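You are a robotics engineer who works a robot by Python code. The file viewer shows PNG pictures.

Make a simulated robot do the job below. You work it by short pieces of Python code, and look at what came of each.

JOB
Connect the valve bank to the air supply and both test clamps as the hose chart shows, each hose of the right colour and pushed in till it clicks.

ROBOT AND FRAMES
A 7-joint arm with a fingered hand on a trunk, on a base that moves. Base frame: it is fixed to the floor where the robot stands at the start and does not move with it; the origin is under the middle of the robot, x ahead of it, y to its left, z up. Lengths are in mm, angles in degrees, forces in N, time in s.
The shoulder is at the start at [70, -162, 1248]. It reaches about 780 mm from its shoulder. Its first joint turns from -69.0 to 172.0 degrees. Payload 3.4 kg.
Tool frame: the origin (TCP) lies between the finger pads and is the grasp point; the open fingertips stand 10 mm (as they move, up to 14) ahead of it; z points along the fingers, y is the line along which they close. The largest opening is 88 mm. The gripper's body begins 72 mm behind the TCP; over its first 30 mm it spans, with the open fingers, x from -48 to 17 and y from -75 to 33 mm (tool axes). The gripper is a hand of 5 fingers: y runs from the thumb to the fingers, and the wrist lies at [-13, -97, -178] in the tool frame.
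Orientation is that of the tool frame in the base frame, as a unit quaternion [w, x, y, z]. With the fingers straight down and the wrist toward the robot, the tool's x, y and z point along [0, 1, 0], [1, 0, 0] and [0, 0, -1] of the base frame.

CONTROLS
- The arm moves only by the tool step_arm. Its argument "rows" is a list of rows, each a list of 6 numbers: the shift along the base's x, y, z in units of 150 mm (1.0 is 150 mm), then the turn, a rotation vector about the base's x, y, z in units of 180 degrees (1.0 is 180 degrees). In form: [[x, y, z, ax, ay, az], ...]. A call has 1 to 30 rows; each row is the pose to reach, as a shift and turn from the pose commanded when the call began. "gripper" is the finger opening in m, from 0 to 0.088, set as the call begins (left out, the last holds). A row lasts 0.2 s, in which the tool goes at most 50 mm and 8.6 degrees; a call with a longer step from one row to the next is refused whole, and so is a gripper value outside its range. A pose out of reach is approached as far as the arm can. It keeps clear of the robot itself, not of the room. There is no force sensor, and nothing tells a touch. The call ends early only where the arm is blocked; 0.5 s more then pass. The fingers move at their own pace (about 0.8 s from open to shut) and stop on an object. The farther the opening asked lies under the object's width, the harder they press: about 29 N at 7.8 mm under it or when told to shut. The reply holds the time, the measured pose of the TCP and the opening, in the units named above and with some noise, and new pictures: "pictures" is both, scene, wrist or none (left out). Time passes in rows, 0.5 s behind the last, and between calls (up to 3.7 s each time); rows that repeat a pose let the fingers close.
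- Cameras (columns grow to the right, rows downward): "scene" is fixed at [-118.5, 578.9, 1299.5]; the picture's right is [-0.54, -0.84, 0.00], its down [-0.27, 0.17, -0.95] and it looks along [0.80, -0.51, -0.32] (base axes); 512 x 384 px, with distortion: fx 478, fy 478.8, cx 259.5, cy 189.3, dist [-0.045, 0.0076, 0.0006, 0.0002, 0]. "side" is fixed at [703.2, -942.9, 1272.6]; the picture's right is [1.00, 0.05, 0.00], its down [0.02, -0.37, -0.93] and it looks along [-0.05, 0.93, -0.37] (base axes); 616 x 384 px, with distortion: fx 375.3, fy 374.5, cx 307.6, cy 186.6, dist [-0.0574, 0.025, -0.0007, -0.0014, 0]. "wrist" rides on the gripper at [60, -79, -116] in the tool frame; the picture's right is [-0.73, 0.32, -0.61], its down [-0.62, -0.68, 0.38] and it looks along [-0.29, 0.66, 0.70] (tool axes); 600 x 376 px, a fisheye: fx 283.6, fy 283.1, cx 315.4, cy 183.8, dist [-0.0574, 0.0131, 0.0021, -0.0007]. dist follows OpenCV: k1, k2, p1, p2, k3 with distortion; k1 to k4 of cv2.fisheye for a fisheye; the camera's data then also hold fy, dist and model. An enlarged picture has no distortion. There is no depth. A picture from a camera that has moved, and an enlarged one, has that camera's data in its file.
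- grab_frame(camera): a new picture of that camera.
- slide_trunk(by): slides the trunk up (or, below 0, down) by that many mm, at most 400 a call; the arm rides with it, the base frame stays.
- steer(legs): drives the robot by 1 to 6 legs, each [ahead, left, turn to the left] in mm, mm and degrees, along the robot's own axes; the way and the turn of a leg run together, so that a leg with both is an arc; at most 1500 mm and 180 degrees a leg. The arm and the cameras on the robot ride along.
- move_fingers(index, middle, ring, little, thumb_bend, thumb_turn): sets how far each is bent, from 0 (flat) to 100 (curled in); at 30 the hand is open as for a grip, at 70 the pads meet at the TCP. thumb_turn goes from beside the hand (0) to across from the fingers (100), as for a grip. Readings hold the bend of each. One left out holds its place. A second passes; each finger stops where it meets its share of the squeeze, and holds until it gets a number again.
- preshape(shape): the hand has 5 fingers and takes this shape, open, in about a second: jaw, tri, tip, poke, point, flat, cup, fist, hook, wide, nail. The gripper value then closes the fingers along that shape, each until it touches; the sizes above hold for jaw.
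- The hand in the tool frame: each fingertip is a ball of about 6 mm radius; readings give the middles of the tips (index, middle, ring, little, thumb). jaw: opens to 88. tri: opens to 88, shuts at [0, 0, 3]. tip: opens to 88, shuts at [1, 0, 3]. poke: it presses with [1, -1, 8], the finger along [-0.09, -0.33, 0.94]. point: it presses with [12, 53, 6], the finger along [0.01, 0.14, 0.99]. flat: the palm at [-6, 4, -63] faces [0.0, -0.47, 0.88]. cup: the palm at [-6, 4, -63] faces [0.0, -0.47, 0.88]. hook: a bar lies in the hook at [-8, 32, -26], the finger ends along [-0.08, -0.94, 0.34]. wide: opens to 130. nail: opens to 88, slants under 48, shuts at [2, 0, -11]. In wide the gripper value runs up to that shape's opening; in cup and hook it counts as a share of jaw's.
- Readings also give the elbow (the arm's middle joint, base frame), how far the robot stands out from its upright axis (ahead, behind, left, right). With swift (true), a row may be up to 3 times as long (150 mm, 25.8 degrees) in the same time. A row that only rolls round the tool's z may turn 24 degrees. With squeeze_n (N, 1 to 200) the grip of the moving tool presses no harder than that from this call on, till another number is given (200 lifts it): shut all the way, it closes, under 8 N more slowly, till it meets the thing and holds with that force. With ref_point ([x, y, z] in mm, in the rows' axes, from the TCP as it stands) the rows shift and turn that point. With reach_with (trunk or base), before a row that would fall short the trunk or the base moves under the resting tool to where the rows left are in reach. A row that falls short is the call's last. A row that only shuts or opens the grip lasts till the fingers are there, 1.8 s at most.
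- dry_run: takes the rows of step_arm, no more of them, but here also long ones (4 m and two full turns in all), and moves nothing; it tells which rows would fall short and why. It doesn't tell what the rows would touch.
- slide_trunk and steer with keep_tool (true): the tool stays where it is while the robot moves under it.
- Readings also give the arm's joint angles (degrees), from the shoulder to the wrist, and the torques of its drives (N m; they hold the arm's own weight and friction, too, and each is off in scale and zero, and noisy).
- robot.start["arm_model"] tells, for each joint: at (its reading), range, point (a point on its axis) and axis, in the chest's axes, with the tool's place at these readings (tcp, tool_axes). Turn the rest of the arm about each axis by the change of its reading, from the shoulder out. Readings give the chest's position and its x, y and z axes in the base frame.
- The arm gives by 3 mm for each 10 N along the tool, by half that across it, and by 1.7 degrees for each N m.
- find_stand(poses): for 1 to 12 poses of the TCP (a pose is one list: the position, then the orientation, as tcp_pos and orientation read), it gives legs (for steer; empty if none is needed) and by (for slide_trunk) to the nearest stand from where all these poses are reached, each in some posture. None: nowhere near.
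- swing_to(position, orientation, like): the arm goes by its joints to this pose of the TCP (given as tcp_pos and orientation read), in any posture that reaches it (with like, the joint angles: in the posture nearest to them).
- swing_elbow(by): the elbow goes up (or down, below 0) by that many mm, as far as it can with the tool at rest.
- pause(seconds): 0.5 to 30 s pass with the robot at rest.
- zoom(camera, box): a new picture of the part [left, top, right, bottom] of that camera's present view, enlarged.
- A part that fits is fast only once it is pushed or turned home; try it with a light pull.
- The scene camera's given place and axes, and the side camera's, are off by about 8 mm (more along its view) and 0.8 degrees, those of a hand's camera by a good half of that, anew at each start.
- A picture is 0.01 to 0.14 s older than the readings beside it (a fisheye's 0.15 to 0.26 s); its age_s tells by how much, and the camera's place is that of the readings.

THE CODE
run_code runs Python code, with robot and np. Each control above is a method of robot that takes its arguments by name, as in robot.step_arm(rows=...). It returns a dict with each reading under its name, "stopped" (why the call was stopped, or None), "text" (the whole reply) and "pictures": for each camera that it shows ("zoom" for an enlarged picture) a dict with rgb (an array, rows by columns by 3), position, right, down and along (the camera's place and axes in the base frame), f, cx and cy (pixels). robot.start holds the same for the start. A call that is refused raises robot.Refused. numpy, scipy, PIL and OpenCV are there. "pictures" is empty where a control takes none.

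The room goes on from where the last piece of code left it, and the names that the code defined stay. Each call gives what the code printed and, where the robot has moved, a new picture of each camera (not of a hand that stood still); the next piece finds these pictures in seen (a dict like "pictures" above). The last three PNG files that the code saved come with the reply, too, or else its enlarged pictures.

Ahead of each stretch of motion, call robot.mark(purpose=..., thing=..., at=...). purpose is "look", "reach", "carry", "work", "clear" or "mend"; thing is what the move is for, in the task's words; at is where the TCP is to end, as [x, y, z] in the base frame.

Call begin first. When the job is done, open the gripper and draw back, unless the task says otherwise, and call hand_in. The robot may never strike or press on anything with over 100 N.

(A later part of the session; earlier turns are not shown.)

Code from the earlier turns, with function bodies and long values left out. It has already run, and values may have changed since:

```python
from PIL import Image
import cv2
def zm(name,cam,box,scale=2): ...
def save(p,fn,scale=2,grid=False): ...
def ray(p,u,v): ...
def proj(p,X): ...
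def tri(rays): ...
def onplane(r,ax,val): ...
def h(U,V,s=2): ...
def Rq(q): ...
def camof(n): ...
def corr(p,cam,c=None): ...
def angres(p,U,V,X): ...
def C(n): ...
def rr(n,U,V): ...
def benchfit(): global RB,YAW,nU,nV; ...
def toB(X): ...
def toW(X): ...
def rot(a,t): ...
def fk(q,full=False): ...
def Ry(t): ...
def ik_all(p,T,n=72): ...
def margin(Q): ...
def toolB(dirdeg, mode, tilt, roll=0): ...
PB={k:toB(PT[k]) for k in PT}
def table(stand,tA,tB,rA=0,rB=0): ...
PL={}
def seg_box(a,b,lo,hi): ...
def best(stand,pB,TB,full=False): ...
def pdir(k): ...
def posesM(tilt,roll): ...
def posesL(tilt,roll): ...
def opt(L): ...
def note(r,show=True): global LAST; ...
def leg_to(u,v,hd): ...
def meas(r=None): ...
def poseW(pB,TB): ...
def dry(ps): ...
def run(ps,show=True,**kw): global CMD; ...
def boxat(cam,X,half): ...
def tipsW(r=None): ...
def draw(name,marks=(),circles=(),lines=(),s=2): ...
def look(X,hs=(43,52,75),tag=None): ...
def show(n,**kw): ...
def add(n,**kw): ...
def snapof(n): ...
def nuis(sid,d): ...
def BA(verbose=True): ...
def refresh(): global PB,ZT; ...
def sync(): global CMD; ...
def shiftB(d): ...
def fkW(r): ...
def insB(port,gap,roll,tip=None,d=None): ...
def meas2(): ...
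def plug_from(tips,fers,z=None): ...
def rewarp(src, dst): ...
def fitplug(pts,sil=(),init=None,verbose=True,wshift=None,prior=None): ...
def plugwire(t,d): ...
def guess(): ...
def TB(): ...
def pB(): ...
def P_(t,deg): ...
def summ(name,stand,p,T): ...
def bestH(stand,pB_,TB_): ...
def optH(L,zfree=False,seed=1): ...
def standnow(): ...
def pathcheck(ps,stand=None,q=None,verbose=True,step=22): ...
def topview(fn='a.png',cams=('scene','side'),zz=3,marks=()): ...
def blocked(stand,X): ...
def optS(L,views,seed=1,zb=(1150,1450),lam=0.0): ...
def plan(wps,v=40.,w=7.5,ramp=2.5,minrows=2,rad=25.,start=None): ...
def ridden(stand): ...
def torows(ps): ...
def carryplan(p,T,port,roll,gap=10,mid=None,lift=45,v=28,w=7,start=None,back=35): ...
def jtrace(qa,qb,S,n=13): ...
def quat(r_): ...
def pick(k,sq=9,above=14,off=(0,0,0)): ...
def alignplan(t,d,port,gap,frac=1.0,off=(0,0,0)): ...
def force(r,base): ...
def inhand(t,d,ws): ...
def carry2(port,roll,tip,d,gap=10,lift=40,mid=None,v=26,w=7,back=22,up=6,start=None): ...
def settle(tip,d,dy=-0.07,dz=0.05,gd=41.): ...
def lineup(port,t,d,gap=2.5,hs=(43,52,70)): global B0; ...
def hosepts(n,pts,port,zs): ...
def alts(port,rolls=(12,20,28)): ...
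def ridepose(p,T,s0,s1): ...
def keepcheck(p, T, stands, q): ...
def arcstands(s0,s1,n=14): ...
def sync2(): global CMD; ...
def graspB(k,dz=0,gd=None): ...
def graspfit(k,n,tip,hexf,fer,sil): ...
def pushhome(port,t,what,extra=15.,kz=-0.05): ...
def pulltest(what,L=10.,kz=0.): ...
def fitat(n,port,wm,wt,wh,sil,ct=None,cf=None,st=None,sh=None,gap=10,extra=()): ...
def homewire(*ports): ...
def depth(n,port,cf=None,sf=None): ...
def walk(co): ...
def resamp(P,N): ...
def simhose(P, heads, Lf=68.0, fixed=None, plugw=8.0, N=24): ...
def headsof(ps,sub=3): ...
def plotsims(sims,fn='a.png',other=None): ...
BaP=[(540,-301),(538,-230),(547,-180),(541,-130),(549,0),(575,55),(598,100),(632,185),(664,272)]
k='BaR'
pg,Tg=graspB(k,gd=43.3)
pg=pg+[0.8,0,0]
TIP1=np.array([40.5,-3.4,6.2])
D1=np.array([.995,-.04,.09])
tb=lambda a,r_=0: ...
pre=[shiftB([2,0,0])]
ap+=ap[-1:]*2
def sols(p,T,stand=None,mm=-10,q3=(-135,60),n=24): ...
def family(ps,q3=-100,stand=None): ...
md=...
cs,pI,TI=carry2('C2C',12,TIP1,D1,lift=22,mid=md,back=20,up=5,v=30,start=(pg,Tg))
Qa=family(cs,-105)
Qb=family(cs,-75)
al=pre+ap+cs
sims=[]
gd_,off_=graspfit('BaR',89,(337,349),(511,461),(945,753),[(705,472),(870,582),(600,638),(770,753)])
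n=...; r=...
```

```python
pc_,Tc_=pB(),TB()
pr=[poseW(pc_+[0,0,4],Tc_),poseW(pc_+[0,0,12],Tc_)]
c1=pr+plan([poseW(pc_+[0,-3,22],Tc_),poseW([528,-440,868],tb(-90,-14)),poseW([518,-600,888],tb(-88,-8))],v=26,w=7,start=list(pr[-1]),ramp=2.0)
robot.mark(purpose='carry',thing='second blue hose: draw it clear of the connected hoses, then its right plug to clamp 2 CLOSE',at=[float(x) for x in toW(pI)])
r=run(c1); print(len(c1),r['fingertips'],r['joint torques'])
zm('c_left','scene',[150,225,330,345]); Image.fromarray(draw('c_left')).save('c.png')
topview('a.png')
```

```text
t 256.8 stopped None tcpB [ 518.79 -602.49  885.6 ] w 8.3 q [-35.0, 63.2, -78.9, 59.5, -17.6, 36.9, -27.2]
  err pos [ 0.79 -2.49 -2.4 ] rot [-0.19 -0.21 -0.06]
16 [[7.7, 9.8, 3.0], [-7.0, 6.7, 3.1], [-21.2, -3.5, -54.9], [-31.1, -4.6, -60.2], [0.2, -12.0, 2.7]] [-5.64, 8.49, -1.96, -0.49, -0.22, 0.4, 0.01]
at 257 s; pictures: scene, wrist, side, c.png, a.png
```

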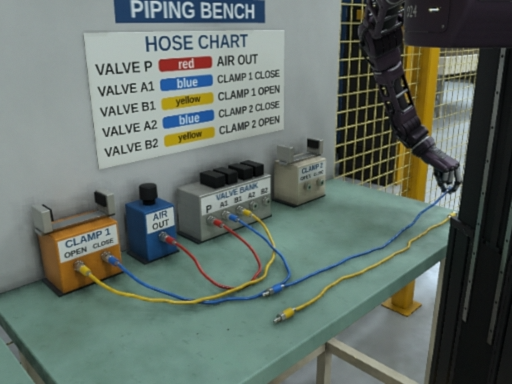

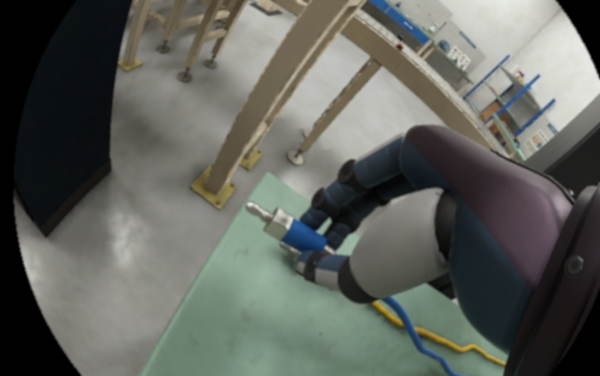

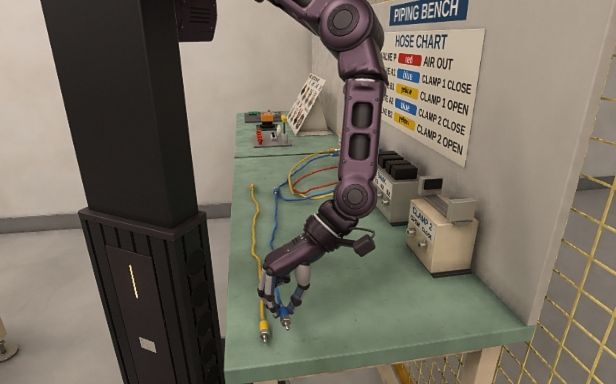

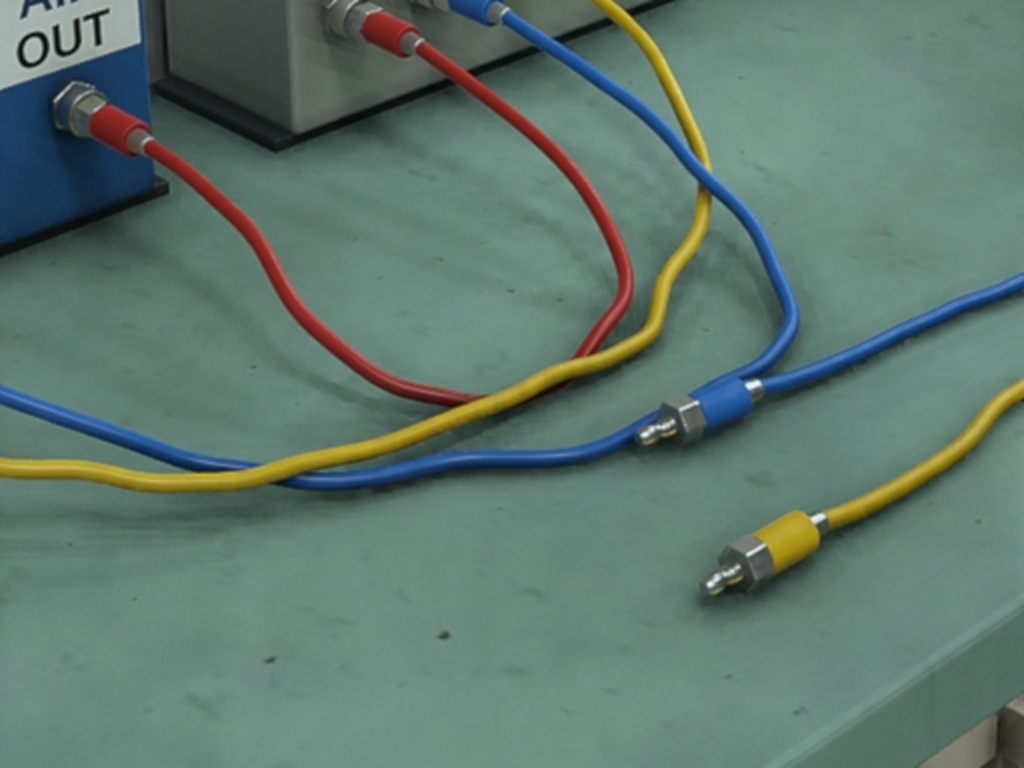

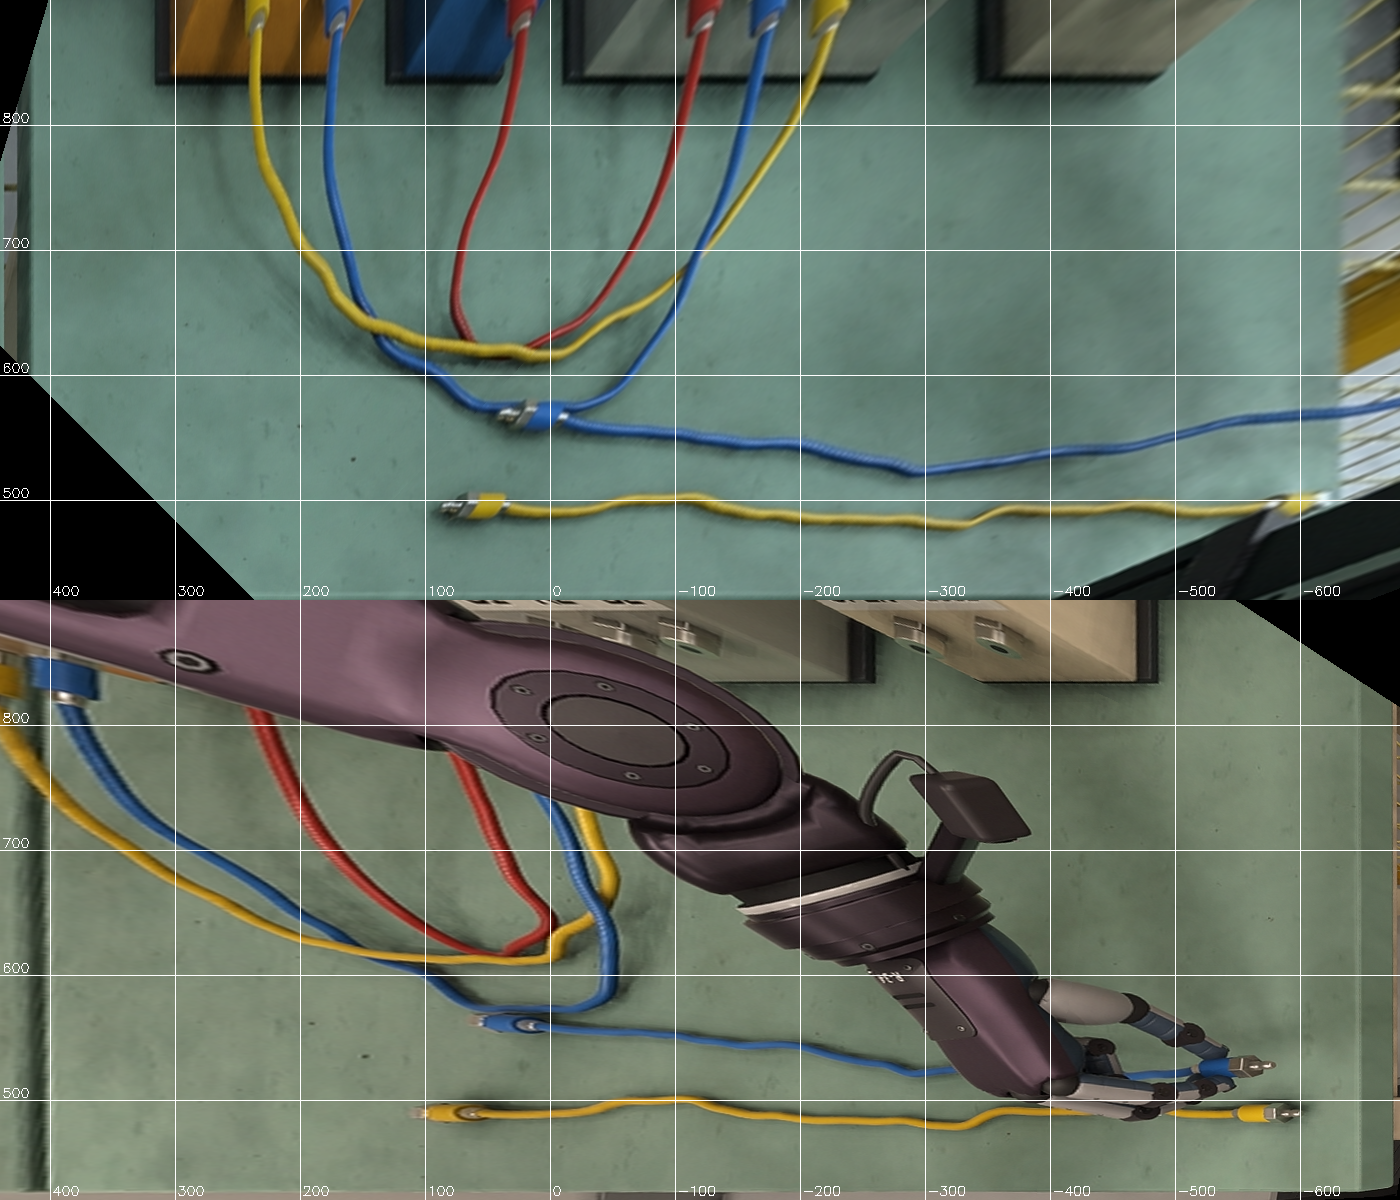

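```python
wp=robot.grab_frame(camera='wrist')['pictures']['wrist']; print(wp.keys())
def fishray(px,py):
    K=np.array([[283.6,0,315.4],[0,283.1,183.8],[0,0,1]]); x=cv2.fisheye.undistortPoints(np.array([[[px,py]]],float),K,np.array([-0.0574,0.0131,0.0021,-0.0007]))[0,0]
    e=x[0]*np.array(wp['right'])+x[1]*np.array(wp['down'])+np.array(wp['along']); return toB(np.array(wp['position'],float)),toB(e/np.linalg.norm(e))
for nm,px in (('post foot',(214,187)),('foot2',(296,158)),('foot3',(250,157)),('cabinet',(47,233)),('cabinet2',(108,170)),('foot4',(186,76))): print(nm,onplane(fishray(*px),2,0))
md2=[([565,-738,932],tb(-72,0)),([688,-668,922],tb(-32,-14)),([735,-540,895],tb(-8,-6))]
pI,TI=insB('C2C',10,12,TIP1,D1)
c2=plan([poseW(*m) for m in md2]+[poseW(pI+[-20,0,5],TI),poseW(pI,TI)],v=28,w=7,ramp=2.0); c2+=c2[-1:]*2
print(len(c2)); dry(c2)
Qa=family(c2,-100); Qb=family(c2,-75)
for (p,q),qa,qb in zip(c2,Qa,Qb): print(np.round(toB(p)),np.round(qa),np.round(qb))
BaP2=[(519,-591),(520,-450),(523,-290),(543,-200),(551,-100),(561,-3)]
sims=[]
for Lf in (68,130):
    o=simhose(BaP2,headsof([poseW(pB(),TB())]+c2),Lf=Lf); sims.append((o,c2)); print(Lf,np.round(o[-1][-2:]).tolist())
plotsims(sims)
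```

```text
dict_keys(['position', 'right', 'down', 'along', 'f', 'cx', 'cy', 'fy', 'dist', 'model', 'age_s', 'rgb'])
post foot [-149.9  -777.64   -0.  ]
foot2 [-666.16 -533.87    0.  ]
foot3 [-443.63 -738.63    0.  ]
cabinet [  516.69 -1177.21     0.  ]
cabinet2 [  133.54 -1181.1     -0.  ]
foot4 [ -668.13 -1385.27     0.  ]
24
dry 24 every row is in reach
fingertips at the last pose, as now bent (base frame): [[854.0, -273.0, 874.0], [838.0, -274.0, 873.0], [820.0, -278.0, 931.0], [810.0, -281.0, 935.0], [842.0, -255.0, 879.0]]
[ 520. -606.  890.] [-25.  63. -97.  59.  -1.  36. -38.] [-37.  63. -76.  59. -20.  37. -27.]
[ 527. -625.  896.] [ -25.   63. -101.   56.    5.   36.  -44.] [-39.  63. -75.  56. -18.  37. -31.]
[ 535. -650.  904.] [-29.  62. -99.  52.   7.  37. -49.] [-42.  62. -74.  52. -16.  38. -38.]
[ 544. -675.  912.] [ -31.   61. -102.   47.   14.   39.  -57.] [-44.  61. -73.  47. -12.  39. -44.]
[ 552. -700.  920.] [ -35.   59. -100.   41.   17.   41.  -62.] [-46.  59. -74.  41.  -8.  41. -51.]
[ 563. -724.  928.] [ -38.   56. -100.   32.   19.   44.  -65.] [-46.  56. -76.  32.  -4.  44. -58.]
[ 583. -725.  930.] [ -36.   59. -100.   35.   12.   39.  -65.] [-45.  58. -74.  35. -12.  39. -56.]
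[ 604. -716.  929.] [ -31.   63. -100.   42.    1.   33.  -61.] [-42.  63. -76.  42. -22.  34. -50.]
[ 624. -705.  927.] [ -26.   66. -102.   47.  -14.   28.  -52.] [-39.  66. -75.  47. -38.  31. -40.]
[ 644. -693.  926.] [-23.  68. -99.  51. -36.  27. -38.] [-36.  68. -76.  51. -54.  31. -30.]
[ 663. -681.  924.] [ -17.   70. -101.   55.  -53.   26.  -26.] [-32.  70. -77.  55. -69.  31. -20.]
[ 682. -663.  920.] [-15.  72. -98.  59. -74.  28. -13.] [-28.  72. -78.  59. -83.  33. -11.]
[ 697. -640.  916.] [  -9.   73. -101.   65.  -90.   29.   -1.] [-25.  73. -78.  65. -96.  34.  -2.]
[ 707. -615.  911.] [  -4.   75. -104.   70. -103.   30.    8.] [ -22.   75.  -79.   70. -108.   35.    6.]
[ 717. -589.  905.] [  -5.   76.  -99.   74. -115.   34.   15.] [ -25.   75.  -72.   74. -118.   39.   11.]
[ 726. -564.  900.] [   0.   76. -102.   78. -123.   36.   20.] [ -22.   76.  -73.   78. -125.   41.   15.]
[ 733. -538.  896.] [   5.   77. -105.   81. -129.   36.   24.] [ -19.   77.  -74.   81. -130.   41.   17.]
[ 738. -511.  892.] [   1.   78.  -96.   84. -133.   37.   24.] [ -17.   78.  -74.   84. -134.   40.   19.]
[ 741. -484.  888.] [   4.   79.  -98.   87. -137.   34.   25.] [ -16.   79.  -74.   87. -137.   37.   20.]
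[ 746. -457.  884.] [   7.   80. -100.   88. -140.   31.   27.] [ -14.   80.  -75.   88. -139.   34.   20.]
[ 759. -444.  880.] [  11.   79. -103.   86. -138.   28.   24.] [  -9.   79.  -78.   86. -137.   31.   17.]
[ 765. -444.  878.] [  12.   79. -104.   84. -136.   28.   22.] [  -7.   79.  -80.   84. -134.   31.   15.]
[ 765. -444.  878.] [  12.   79. -104.   84. -136.   28.   22.] [  -7.   79.  -80.   84. -134.   31.   15.]
[ 765. -444.  878.] [  12.   79. -104.   84. -136.   28.   22.] [  -7.   79.  -80.   84. -134.   31.   15.]
68 [[552.0, -126.0], [555.0, -74.0]]
130 [[551.0, -121.0], [558.0, -70.0]]
at 257 s; pictures: scene, wrist, side, a.png
```

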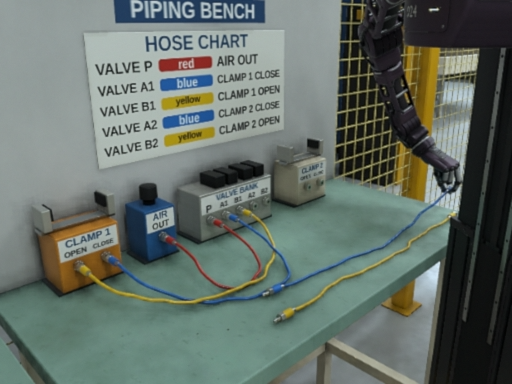

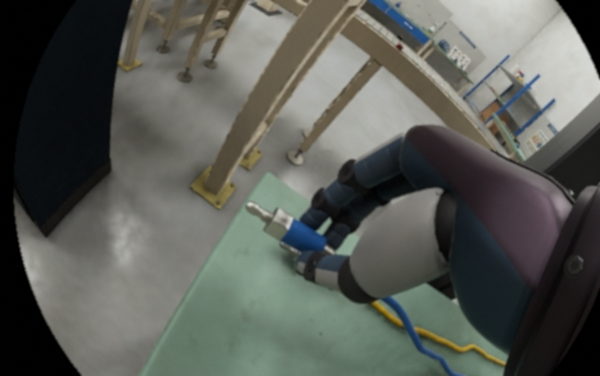

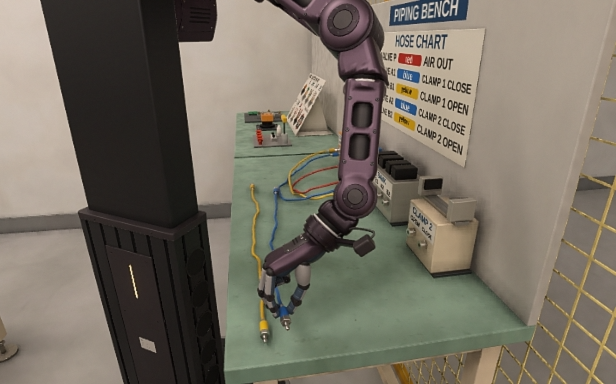

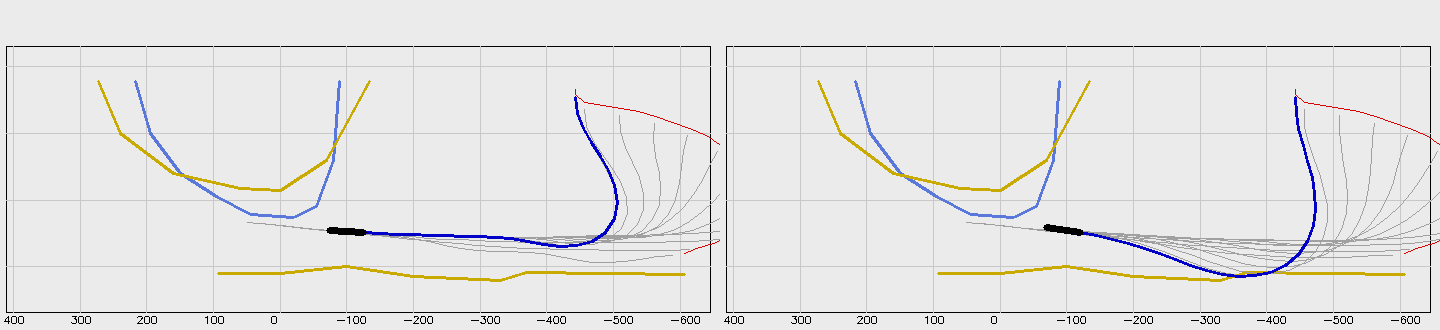

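```python
r=run(c2); print(r['fingertips'],r['joint torques'])
n=look(meas()[0]+toW(np.array([25,0,0.])),hs=(43,52,70)); show(n,marks=[toW(PB['C2C'])]); print(n)
```

```text
t 262.6 stopped None tcpB [ 765.69 -444.68  877.  ] w 8.0 q [15.7, 79.2, -108.9, 84.7, -137.1, 26.6, 24.0]
  err pos [ 0.21 -0.81 -1.34] rot [ 0.22  0.11 -0.05]
[[7.7, 9.8, 3.0], [-7.0, 6.7, 3.1], [-21.2, -3.5, -54.9], [-31.1, -4.6, -60.2], [0.2, -12.0, 2.7]] [-0.21, 10.82, -0.02, -0.36, -0.04, 0.15, 0.07]
91
at 263 s; pictures: scene, wrist, side, a.png, b.png, c.png
```

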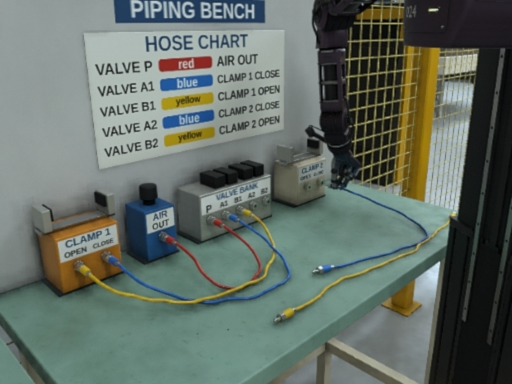

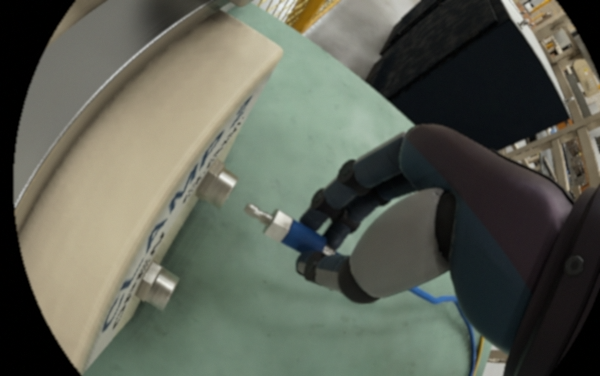

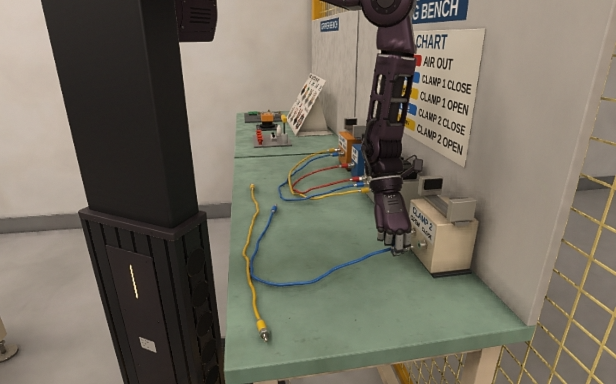

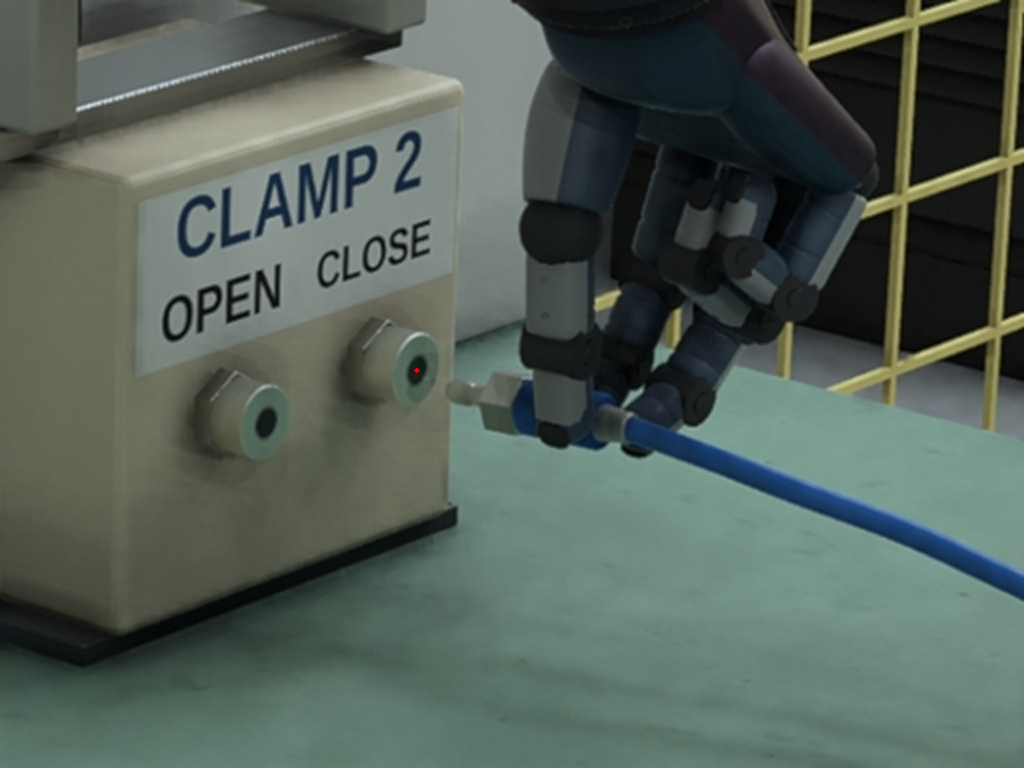

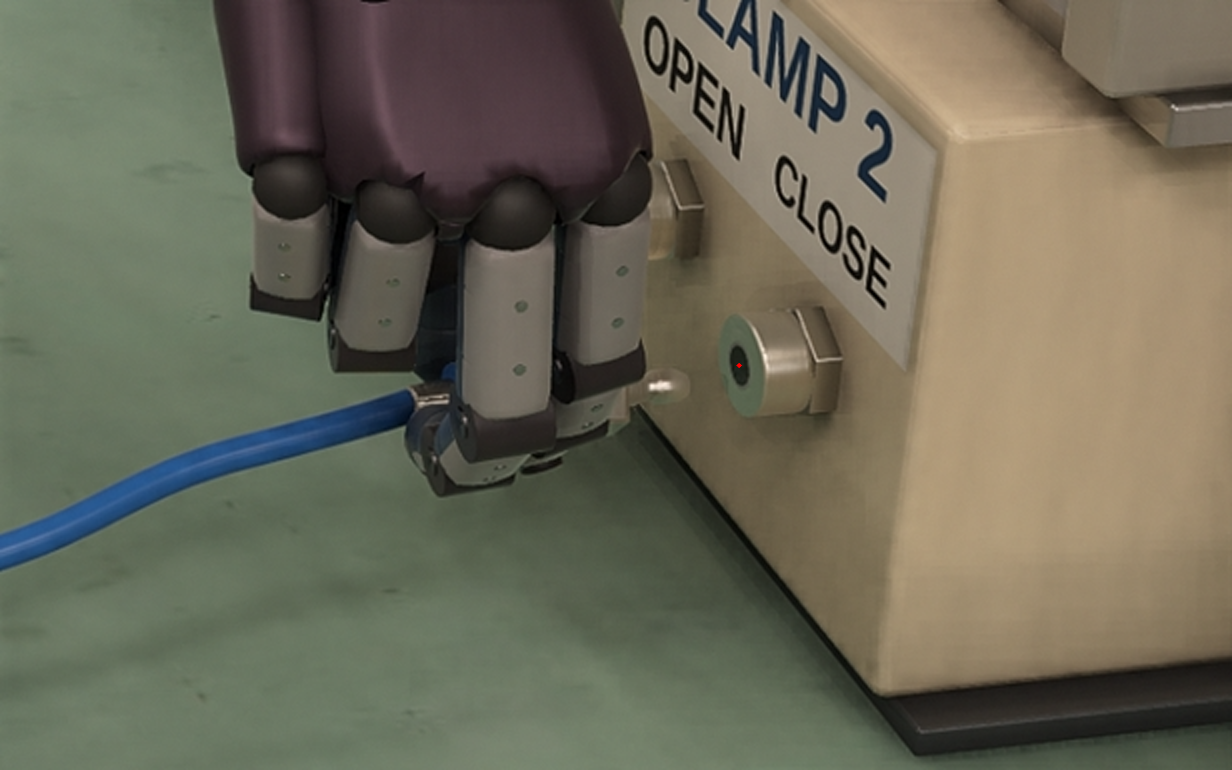

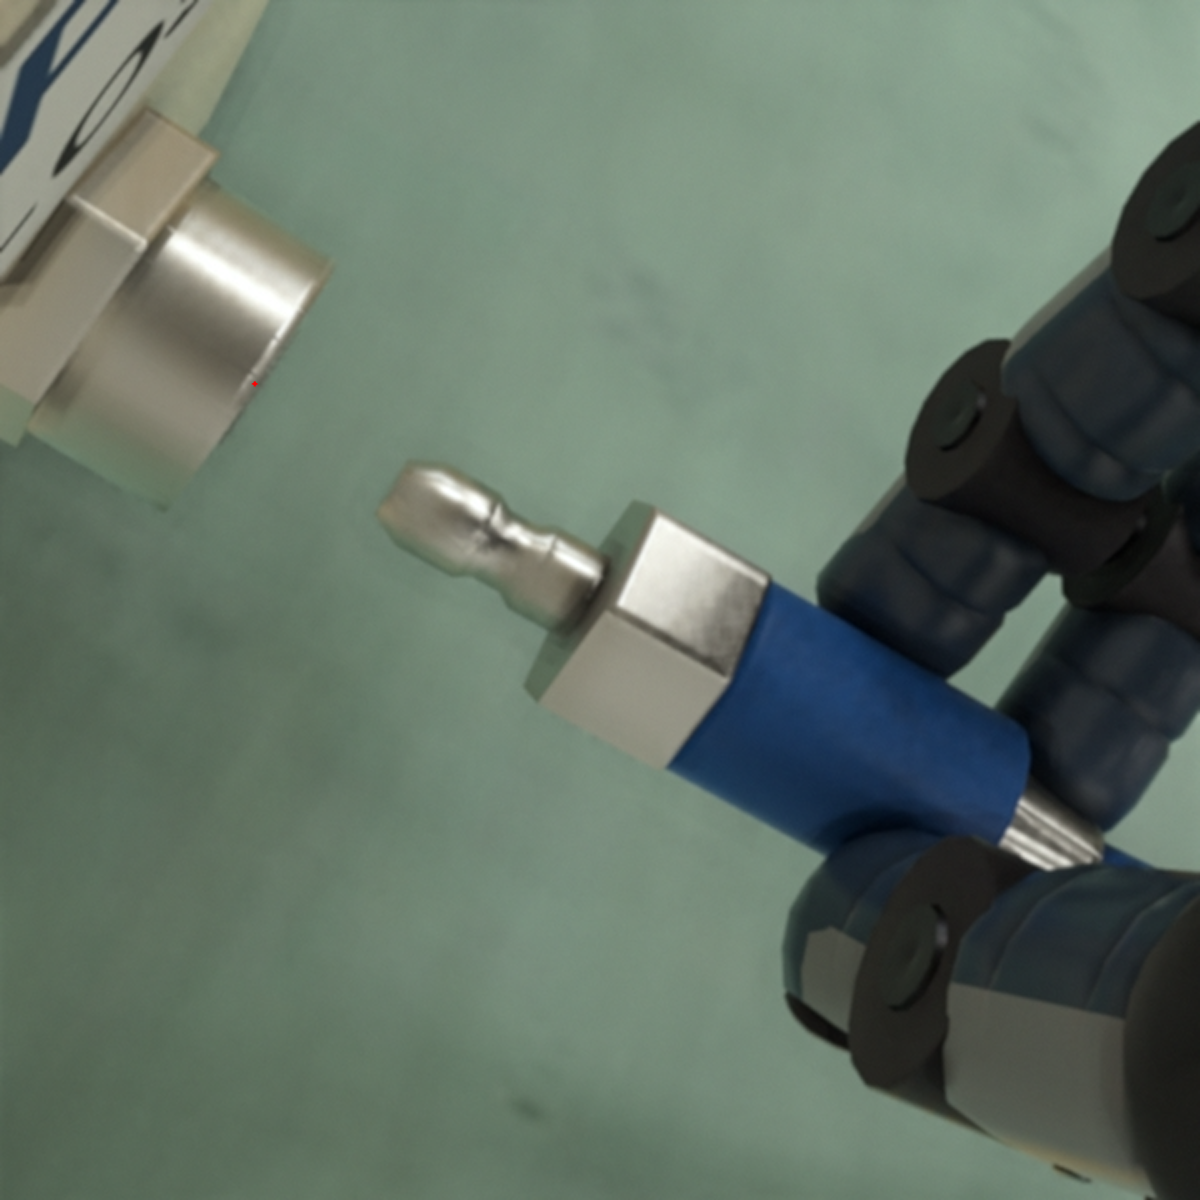

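```python
t,d,ws=fitat(91,'C2C',(250,388),(393,488),(581,594),[(790,592),(1005,716),(690,779),(800,838)],ct=(450,388),cf=(633,430),st=(688,384),sh=(622,392),extra=[('s91',412,405,52)])
```

```text
tip [ 806.94 -442.37  873.67] yaw,pitch [ 1.89 -1.62] wshift [ 0.48 -0.28  1.22] sd [0.16 0.23 0.24 0.34 0.4 ] maxres 3.4
tip-port [-9.54 -0.75 -2.57] inhand (array([40.43, -3.57,  8.41]), array([ 0.99, -0.07,  0.12]))
at 263 s; pictures: a.png, b.png, c.png
```

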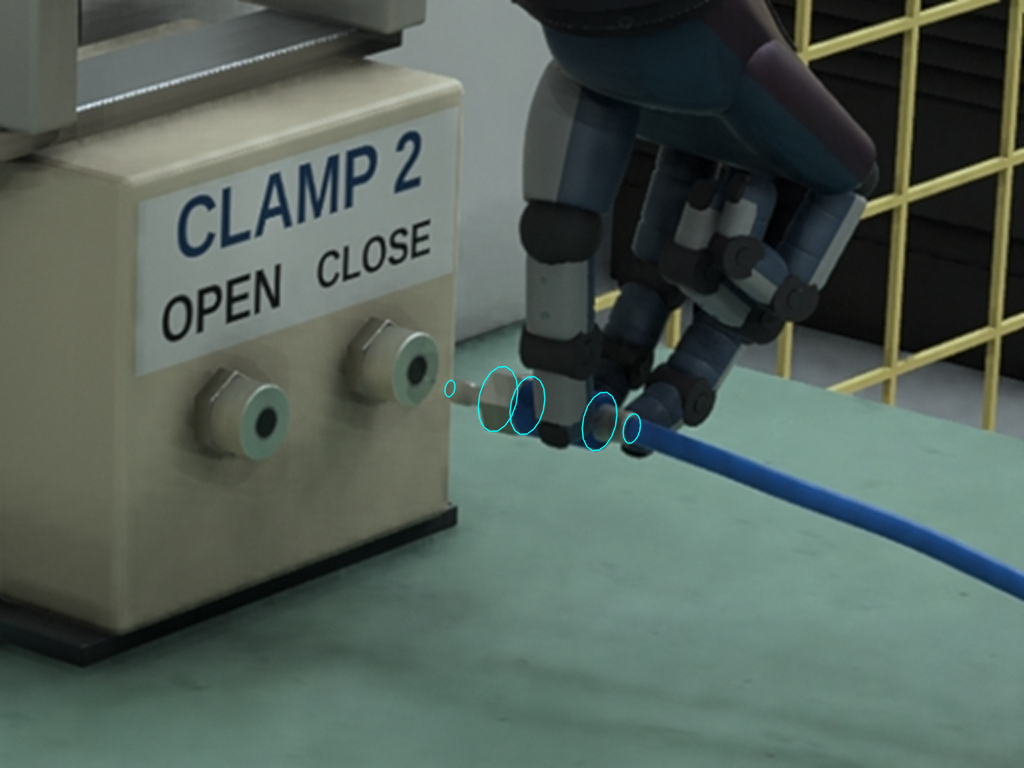

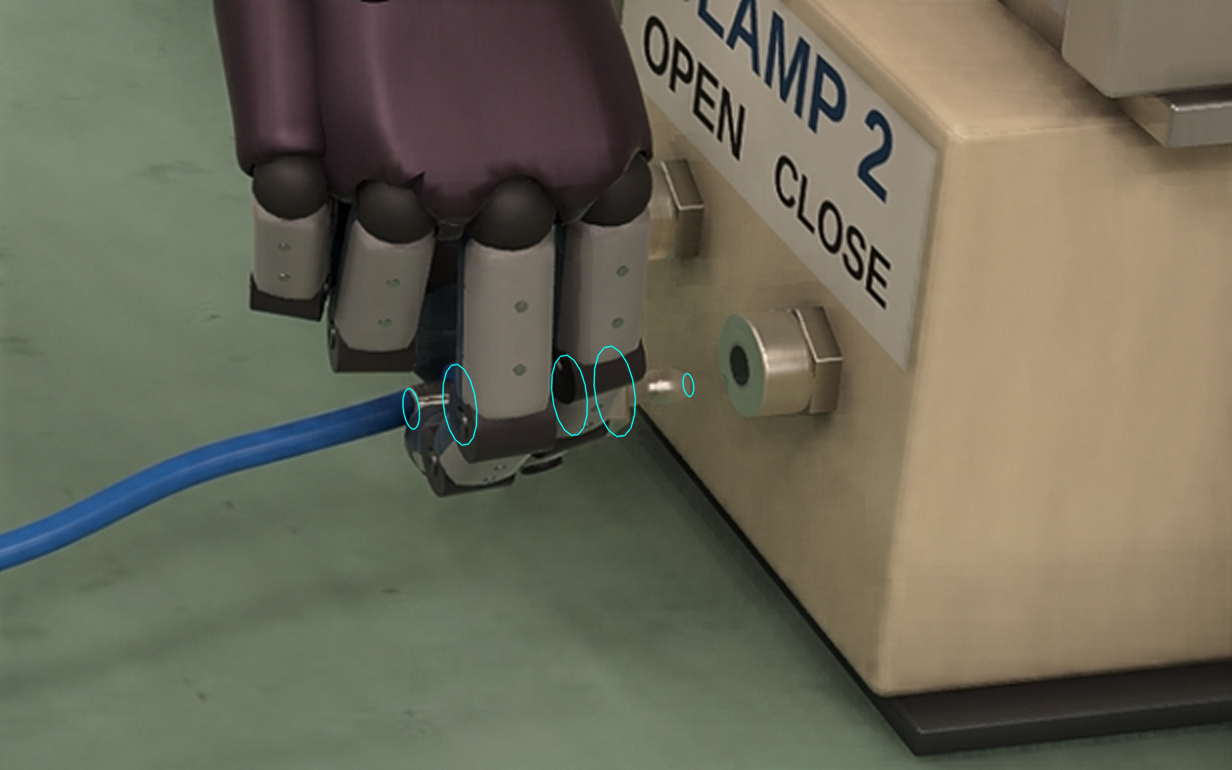

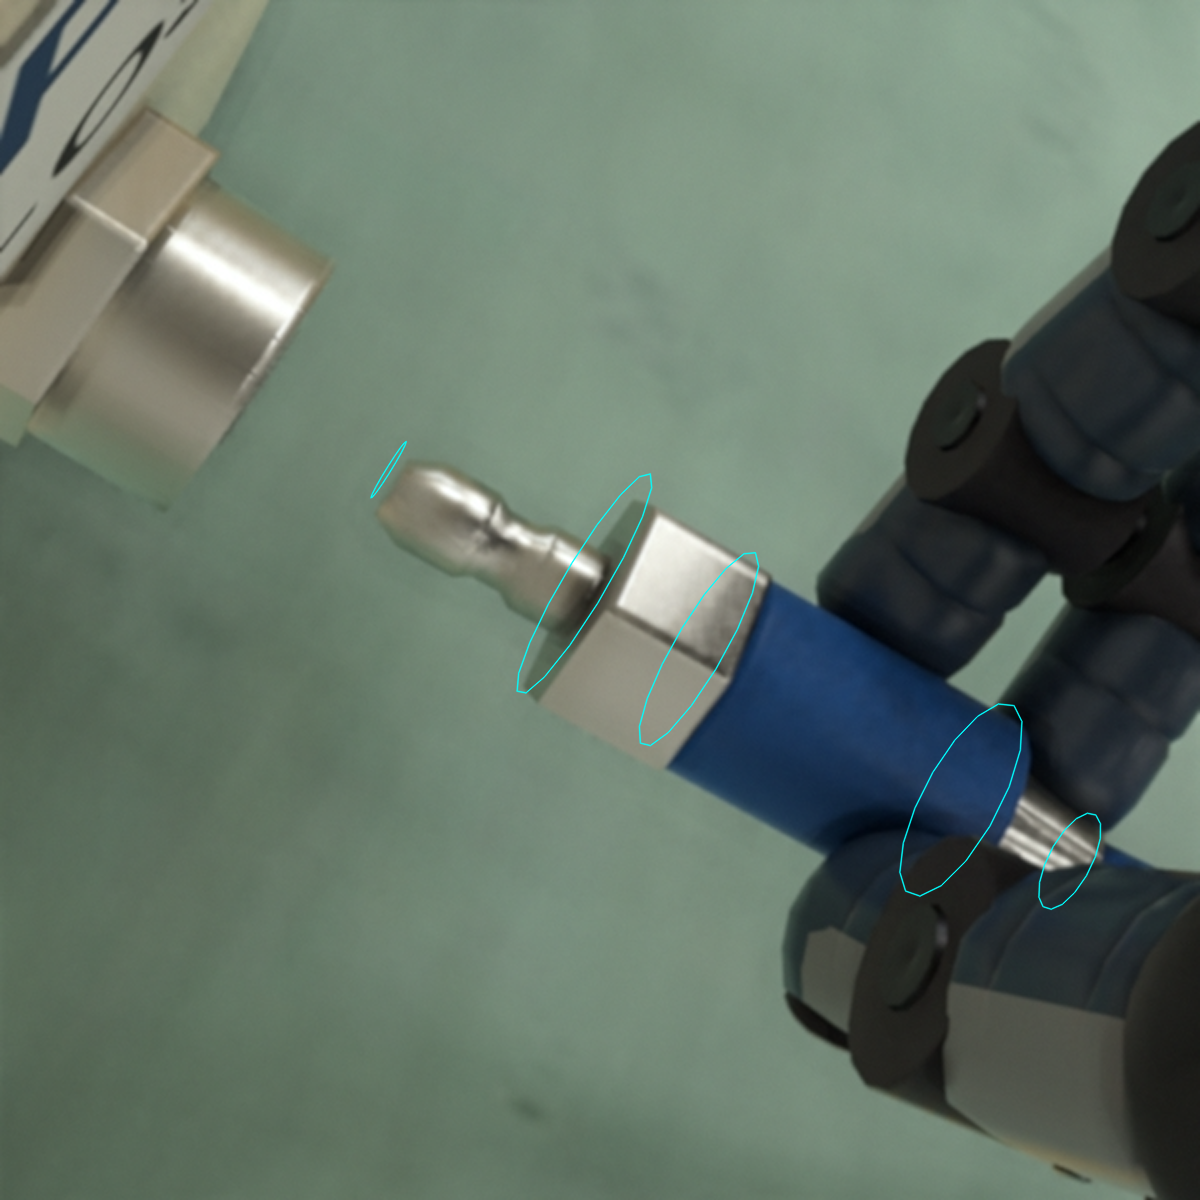

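```python
lineup('C2C',t,d,gap=2.8)
zm('s_j','side',[370,135,490,225]); zm('c_j','scene',[268,105,368,180])
a_=draw('s_j'); b_=draw('c_j'); print(a_.shape,b_.shape)
print('camera',toB(np.array(robot.grab_frame(camera='wrist')['pictures']['wrist']['position'],float)))
```

```text
[6.6  2.12 1.4 ]
t 263.8 stopped None tcpB [ 771.79 -443.07  880.1 ] w 8.0 q [16.1, 79.4, -108.2, 84.6, -136.3, 27.6, 25.4]
  err pos [-0.29 -1.32  0.36] rot [-0.06  0.01 -0.2 ]
[[7.7, 9.8, 3.0], [-7.0, 6.7, 3.1], [-21.2, -3.5, -54.9], [-31.1, -4.6, -60.2], [0.2, -12.0, 2.7]] [0.41, 10.66, 0.12, -0.11, -0.03, 0.22, 0.05]
92
(770, 1232, 3) (768, 1024, 3)
camera [ 822.65 -396.66 1015.9 ]
at 264 s; pictures: scene, wrist, side, a.png, b.png, c.png
```

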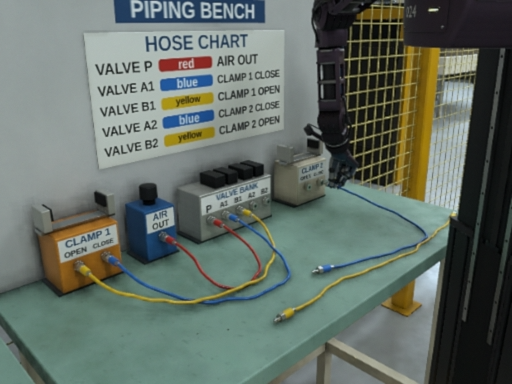

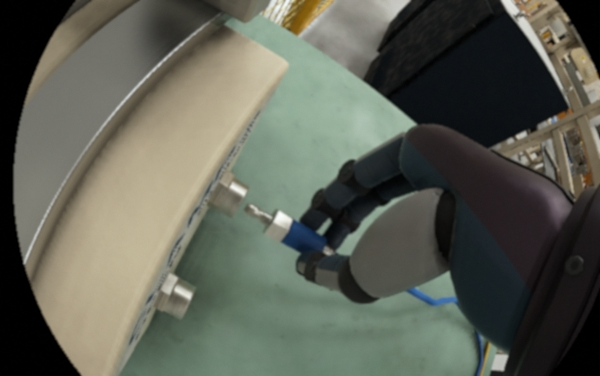

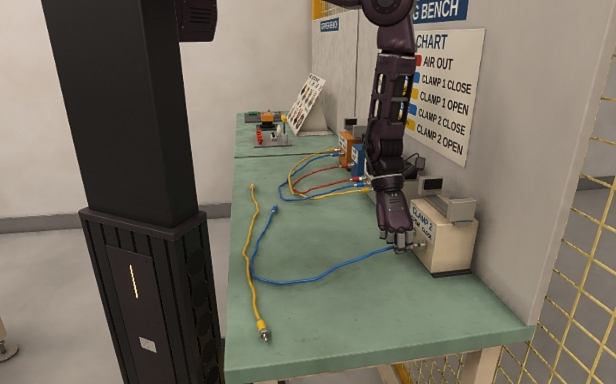

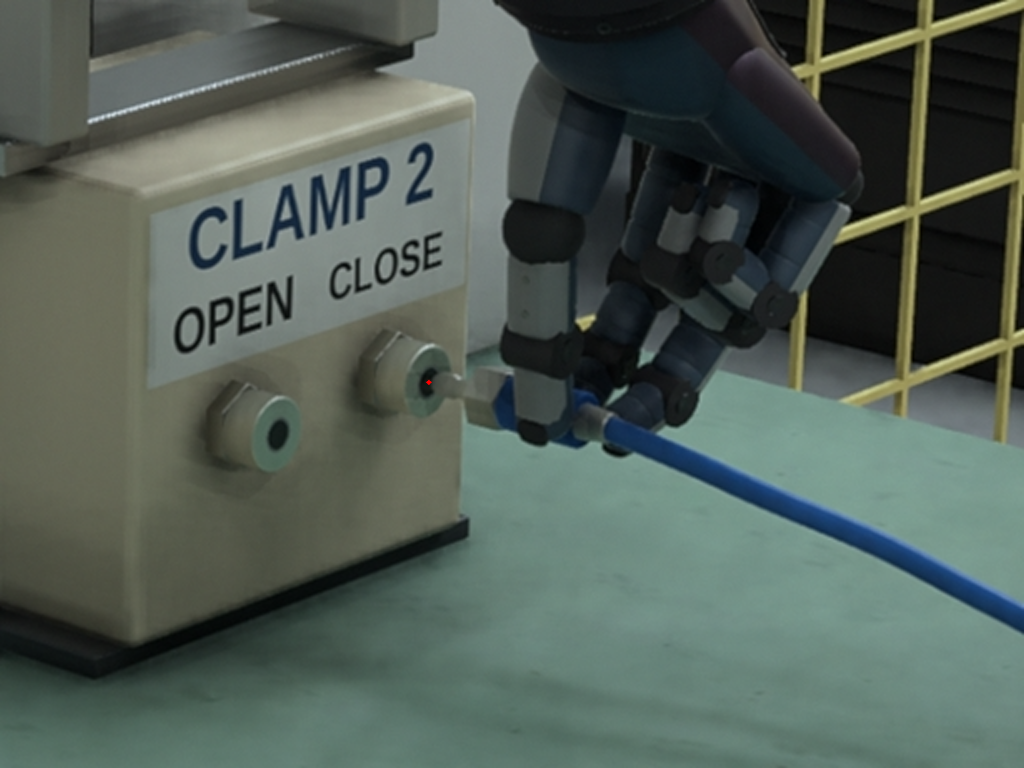

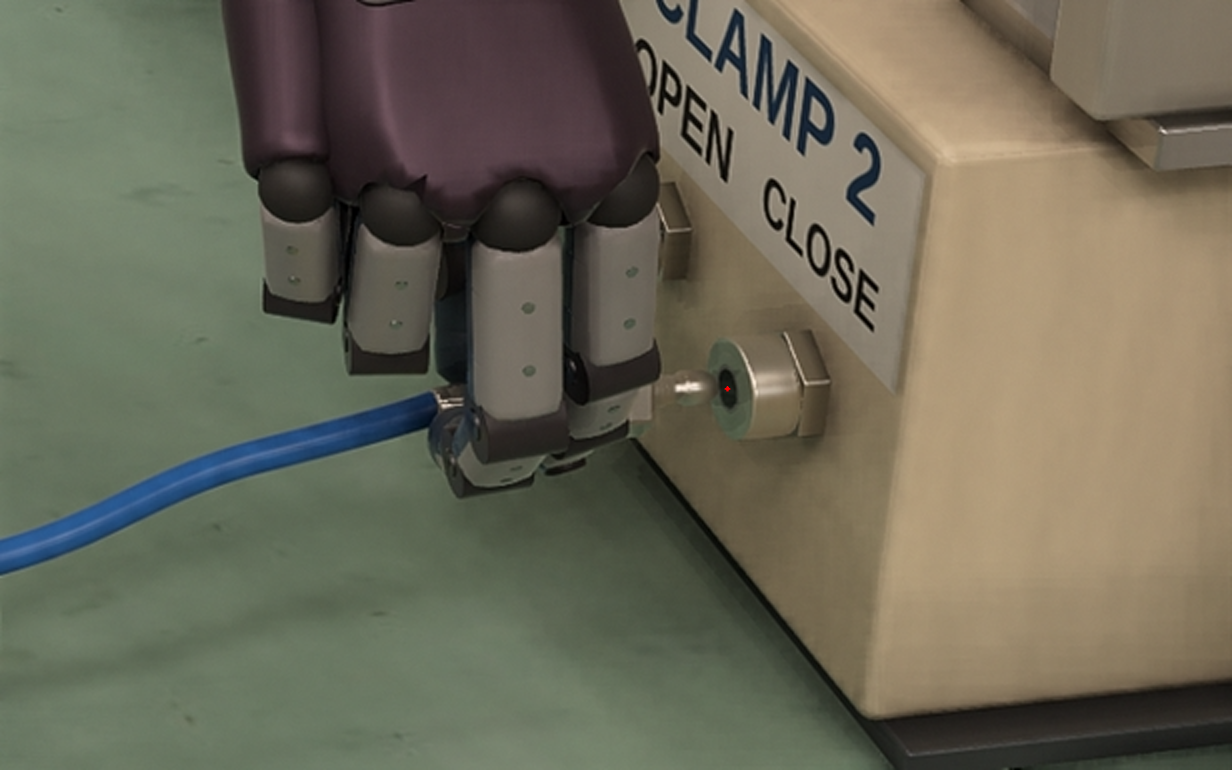

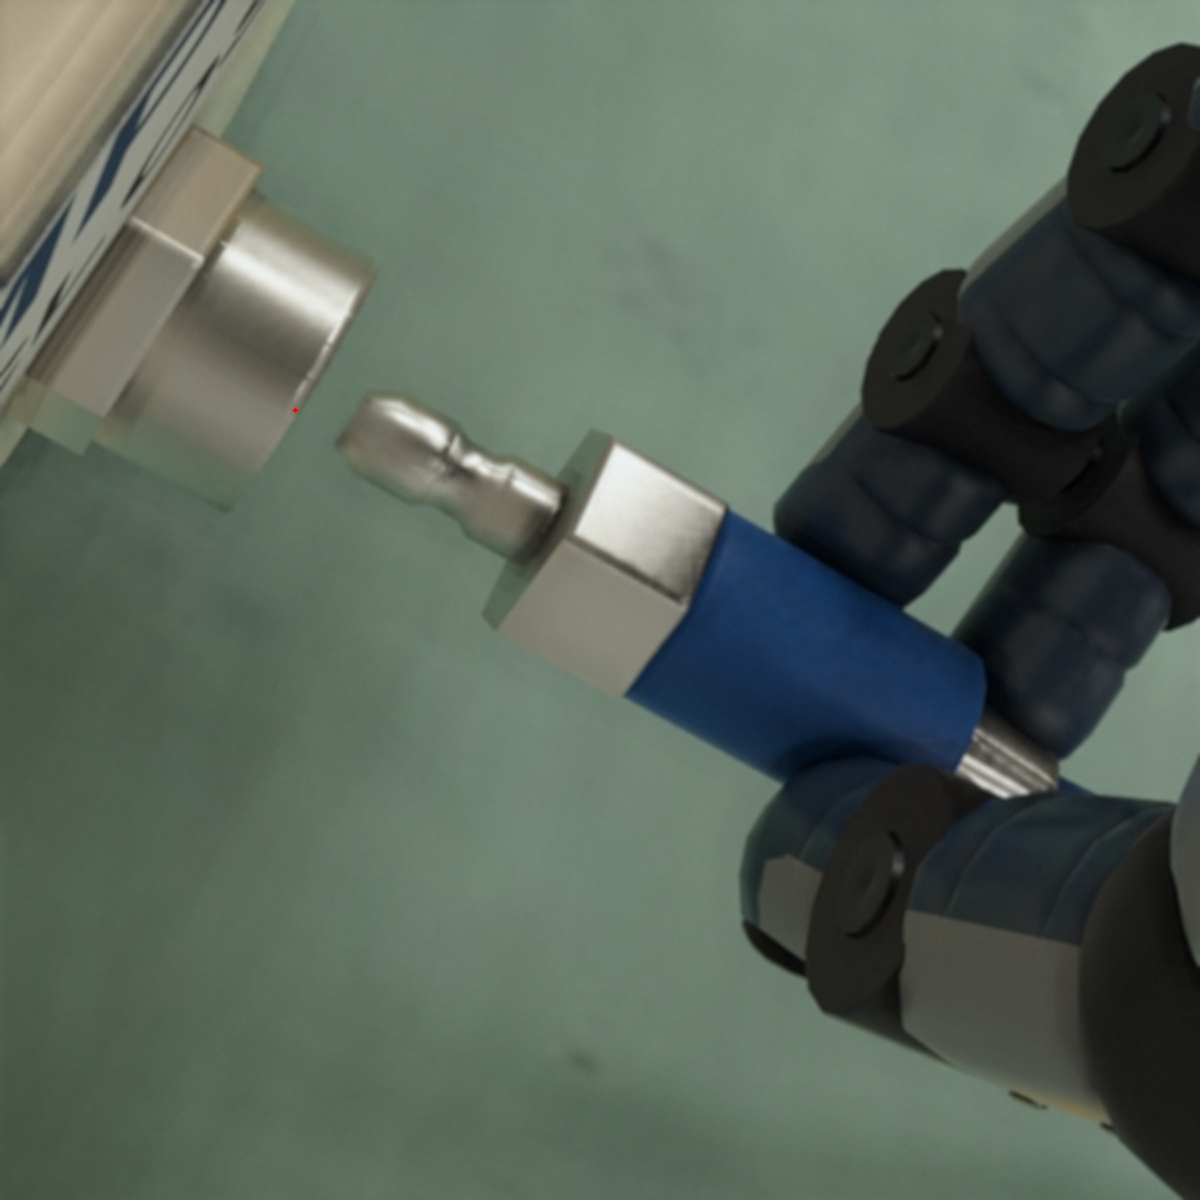

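```python
Image.fromarray(a_).save('a.png'); Image.fromarray(b_).save('b.png')
```

```text
at 264 s; pictures: a.png, b.png
```

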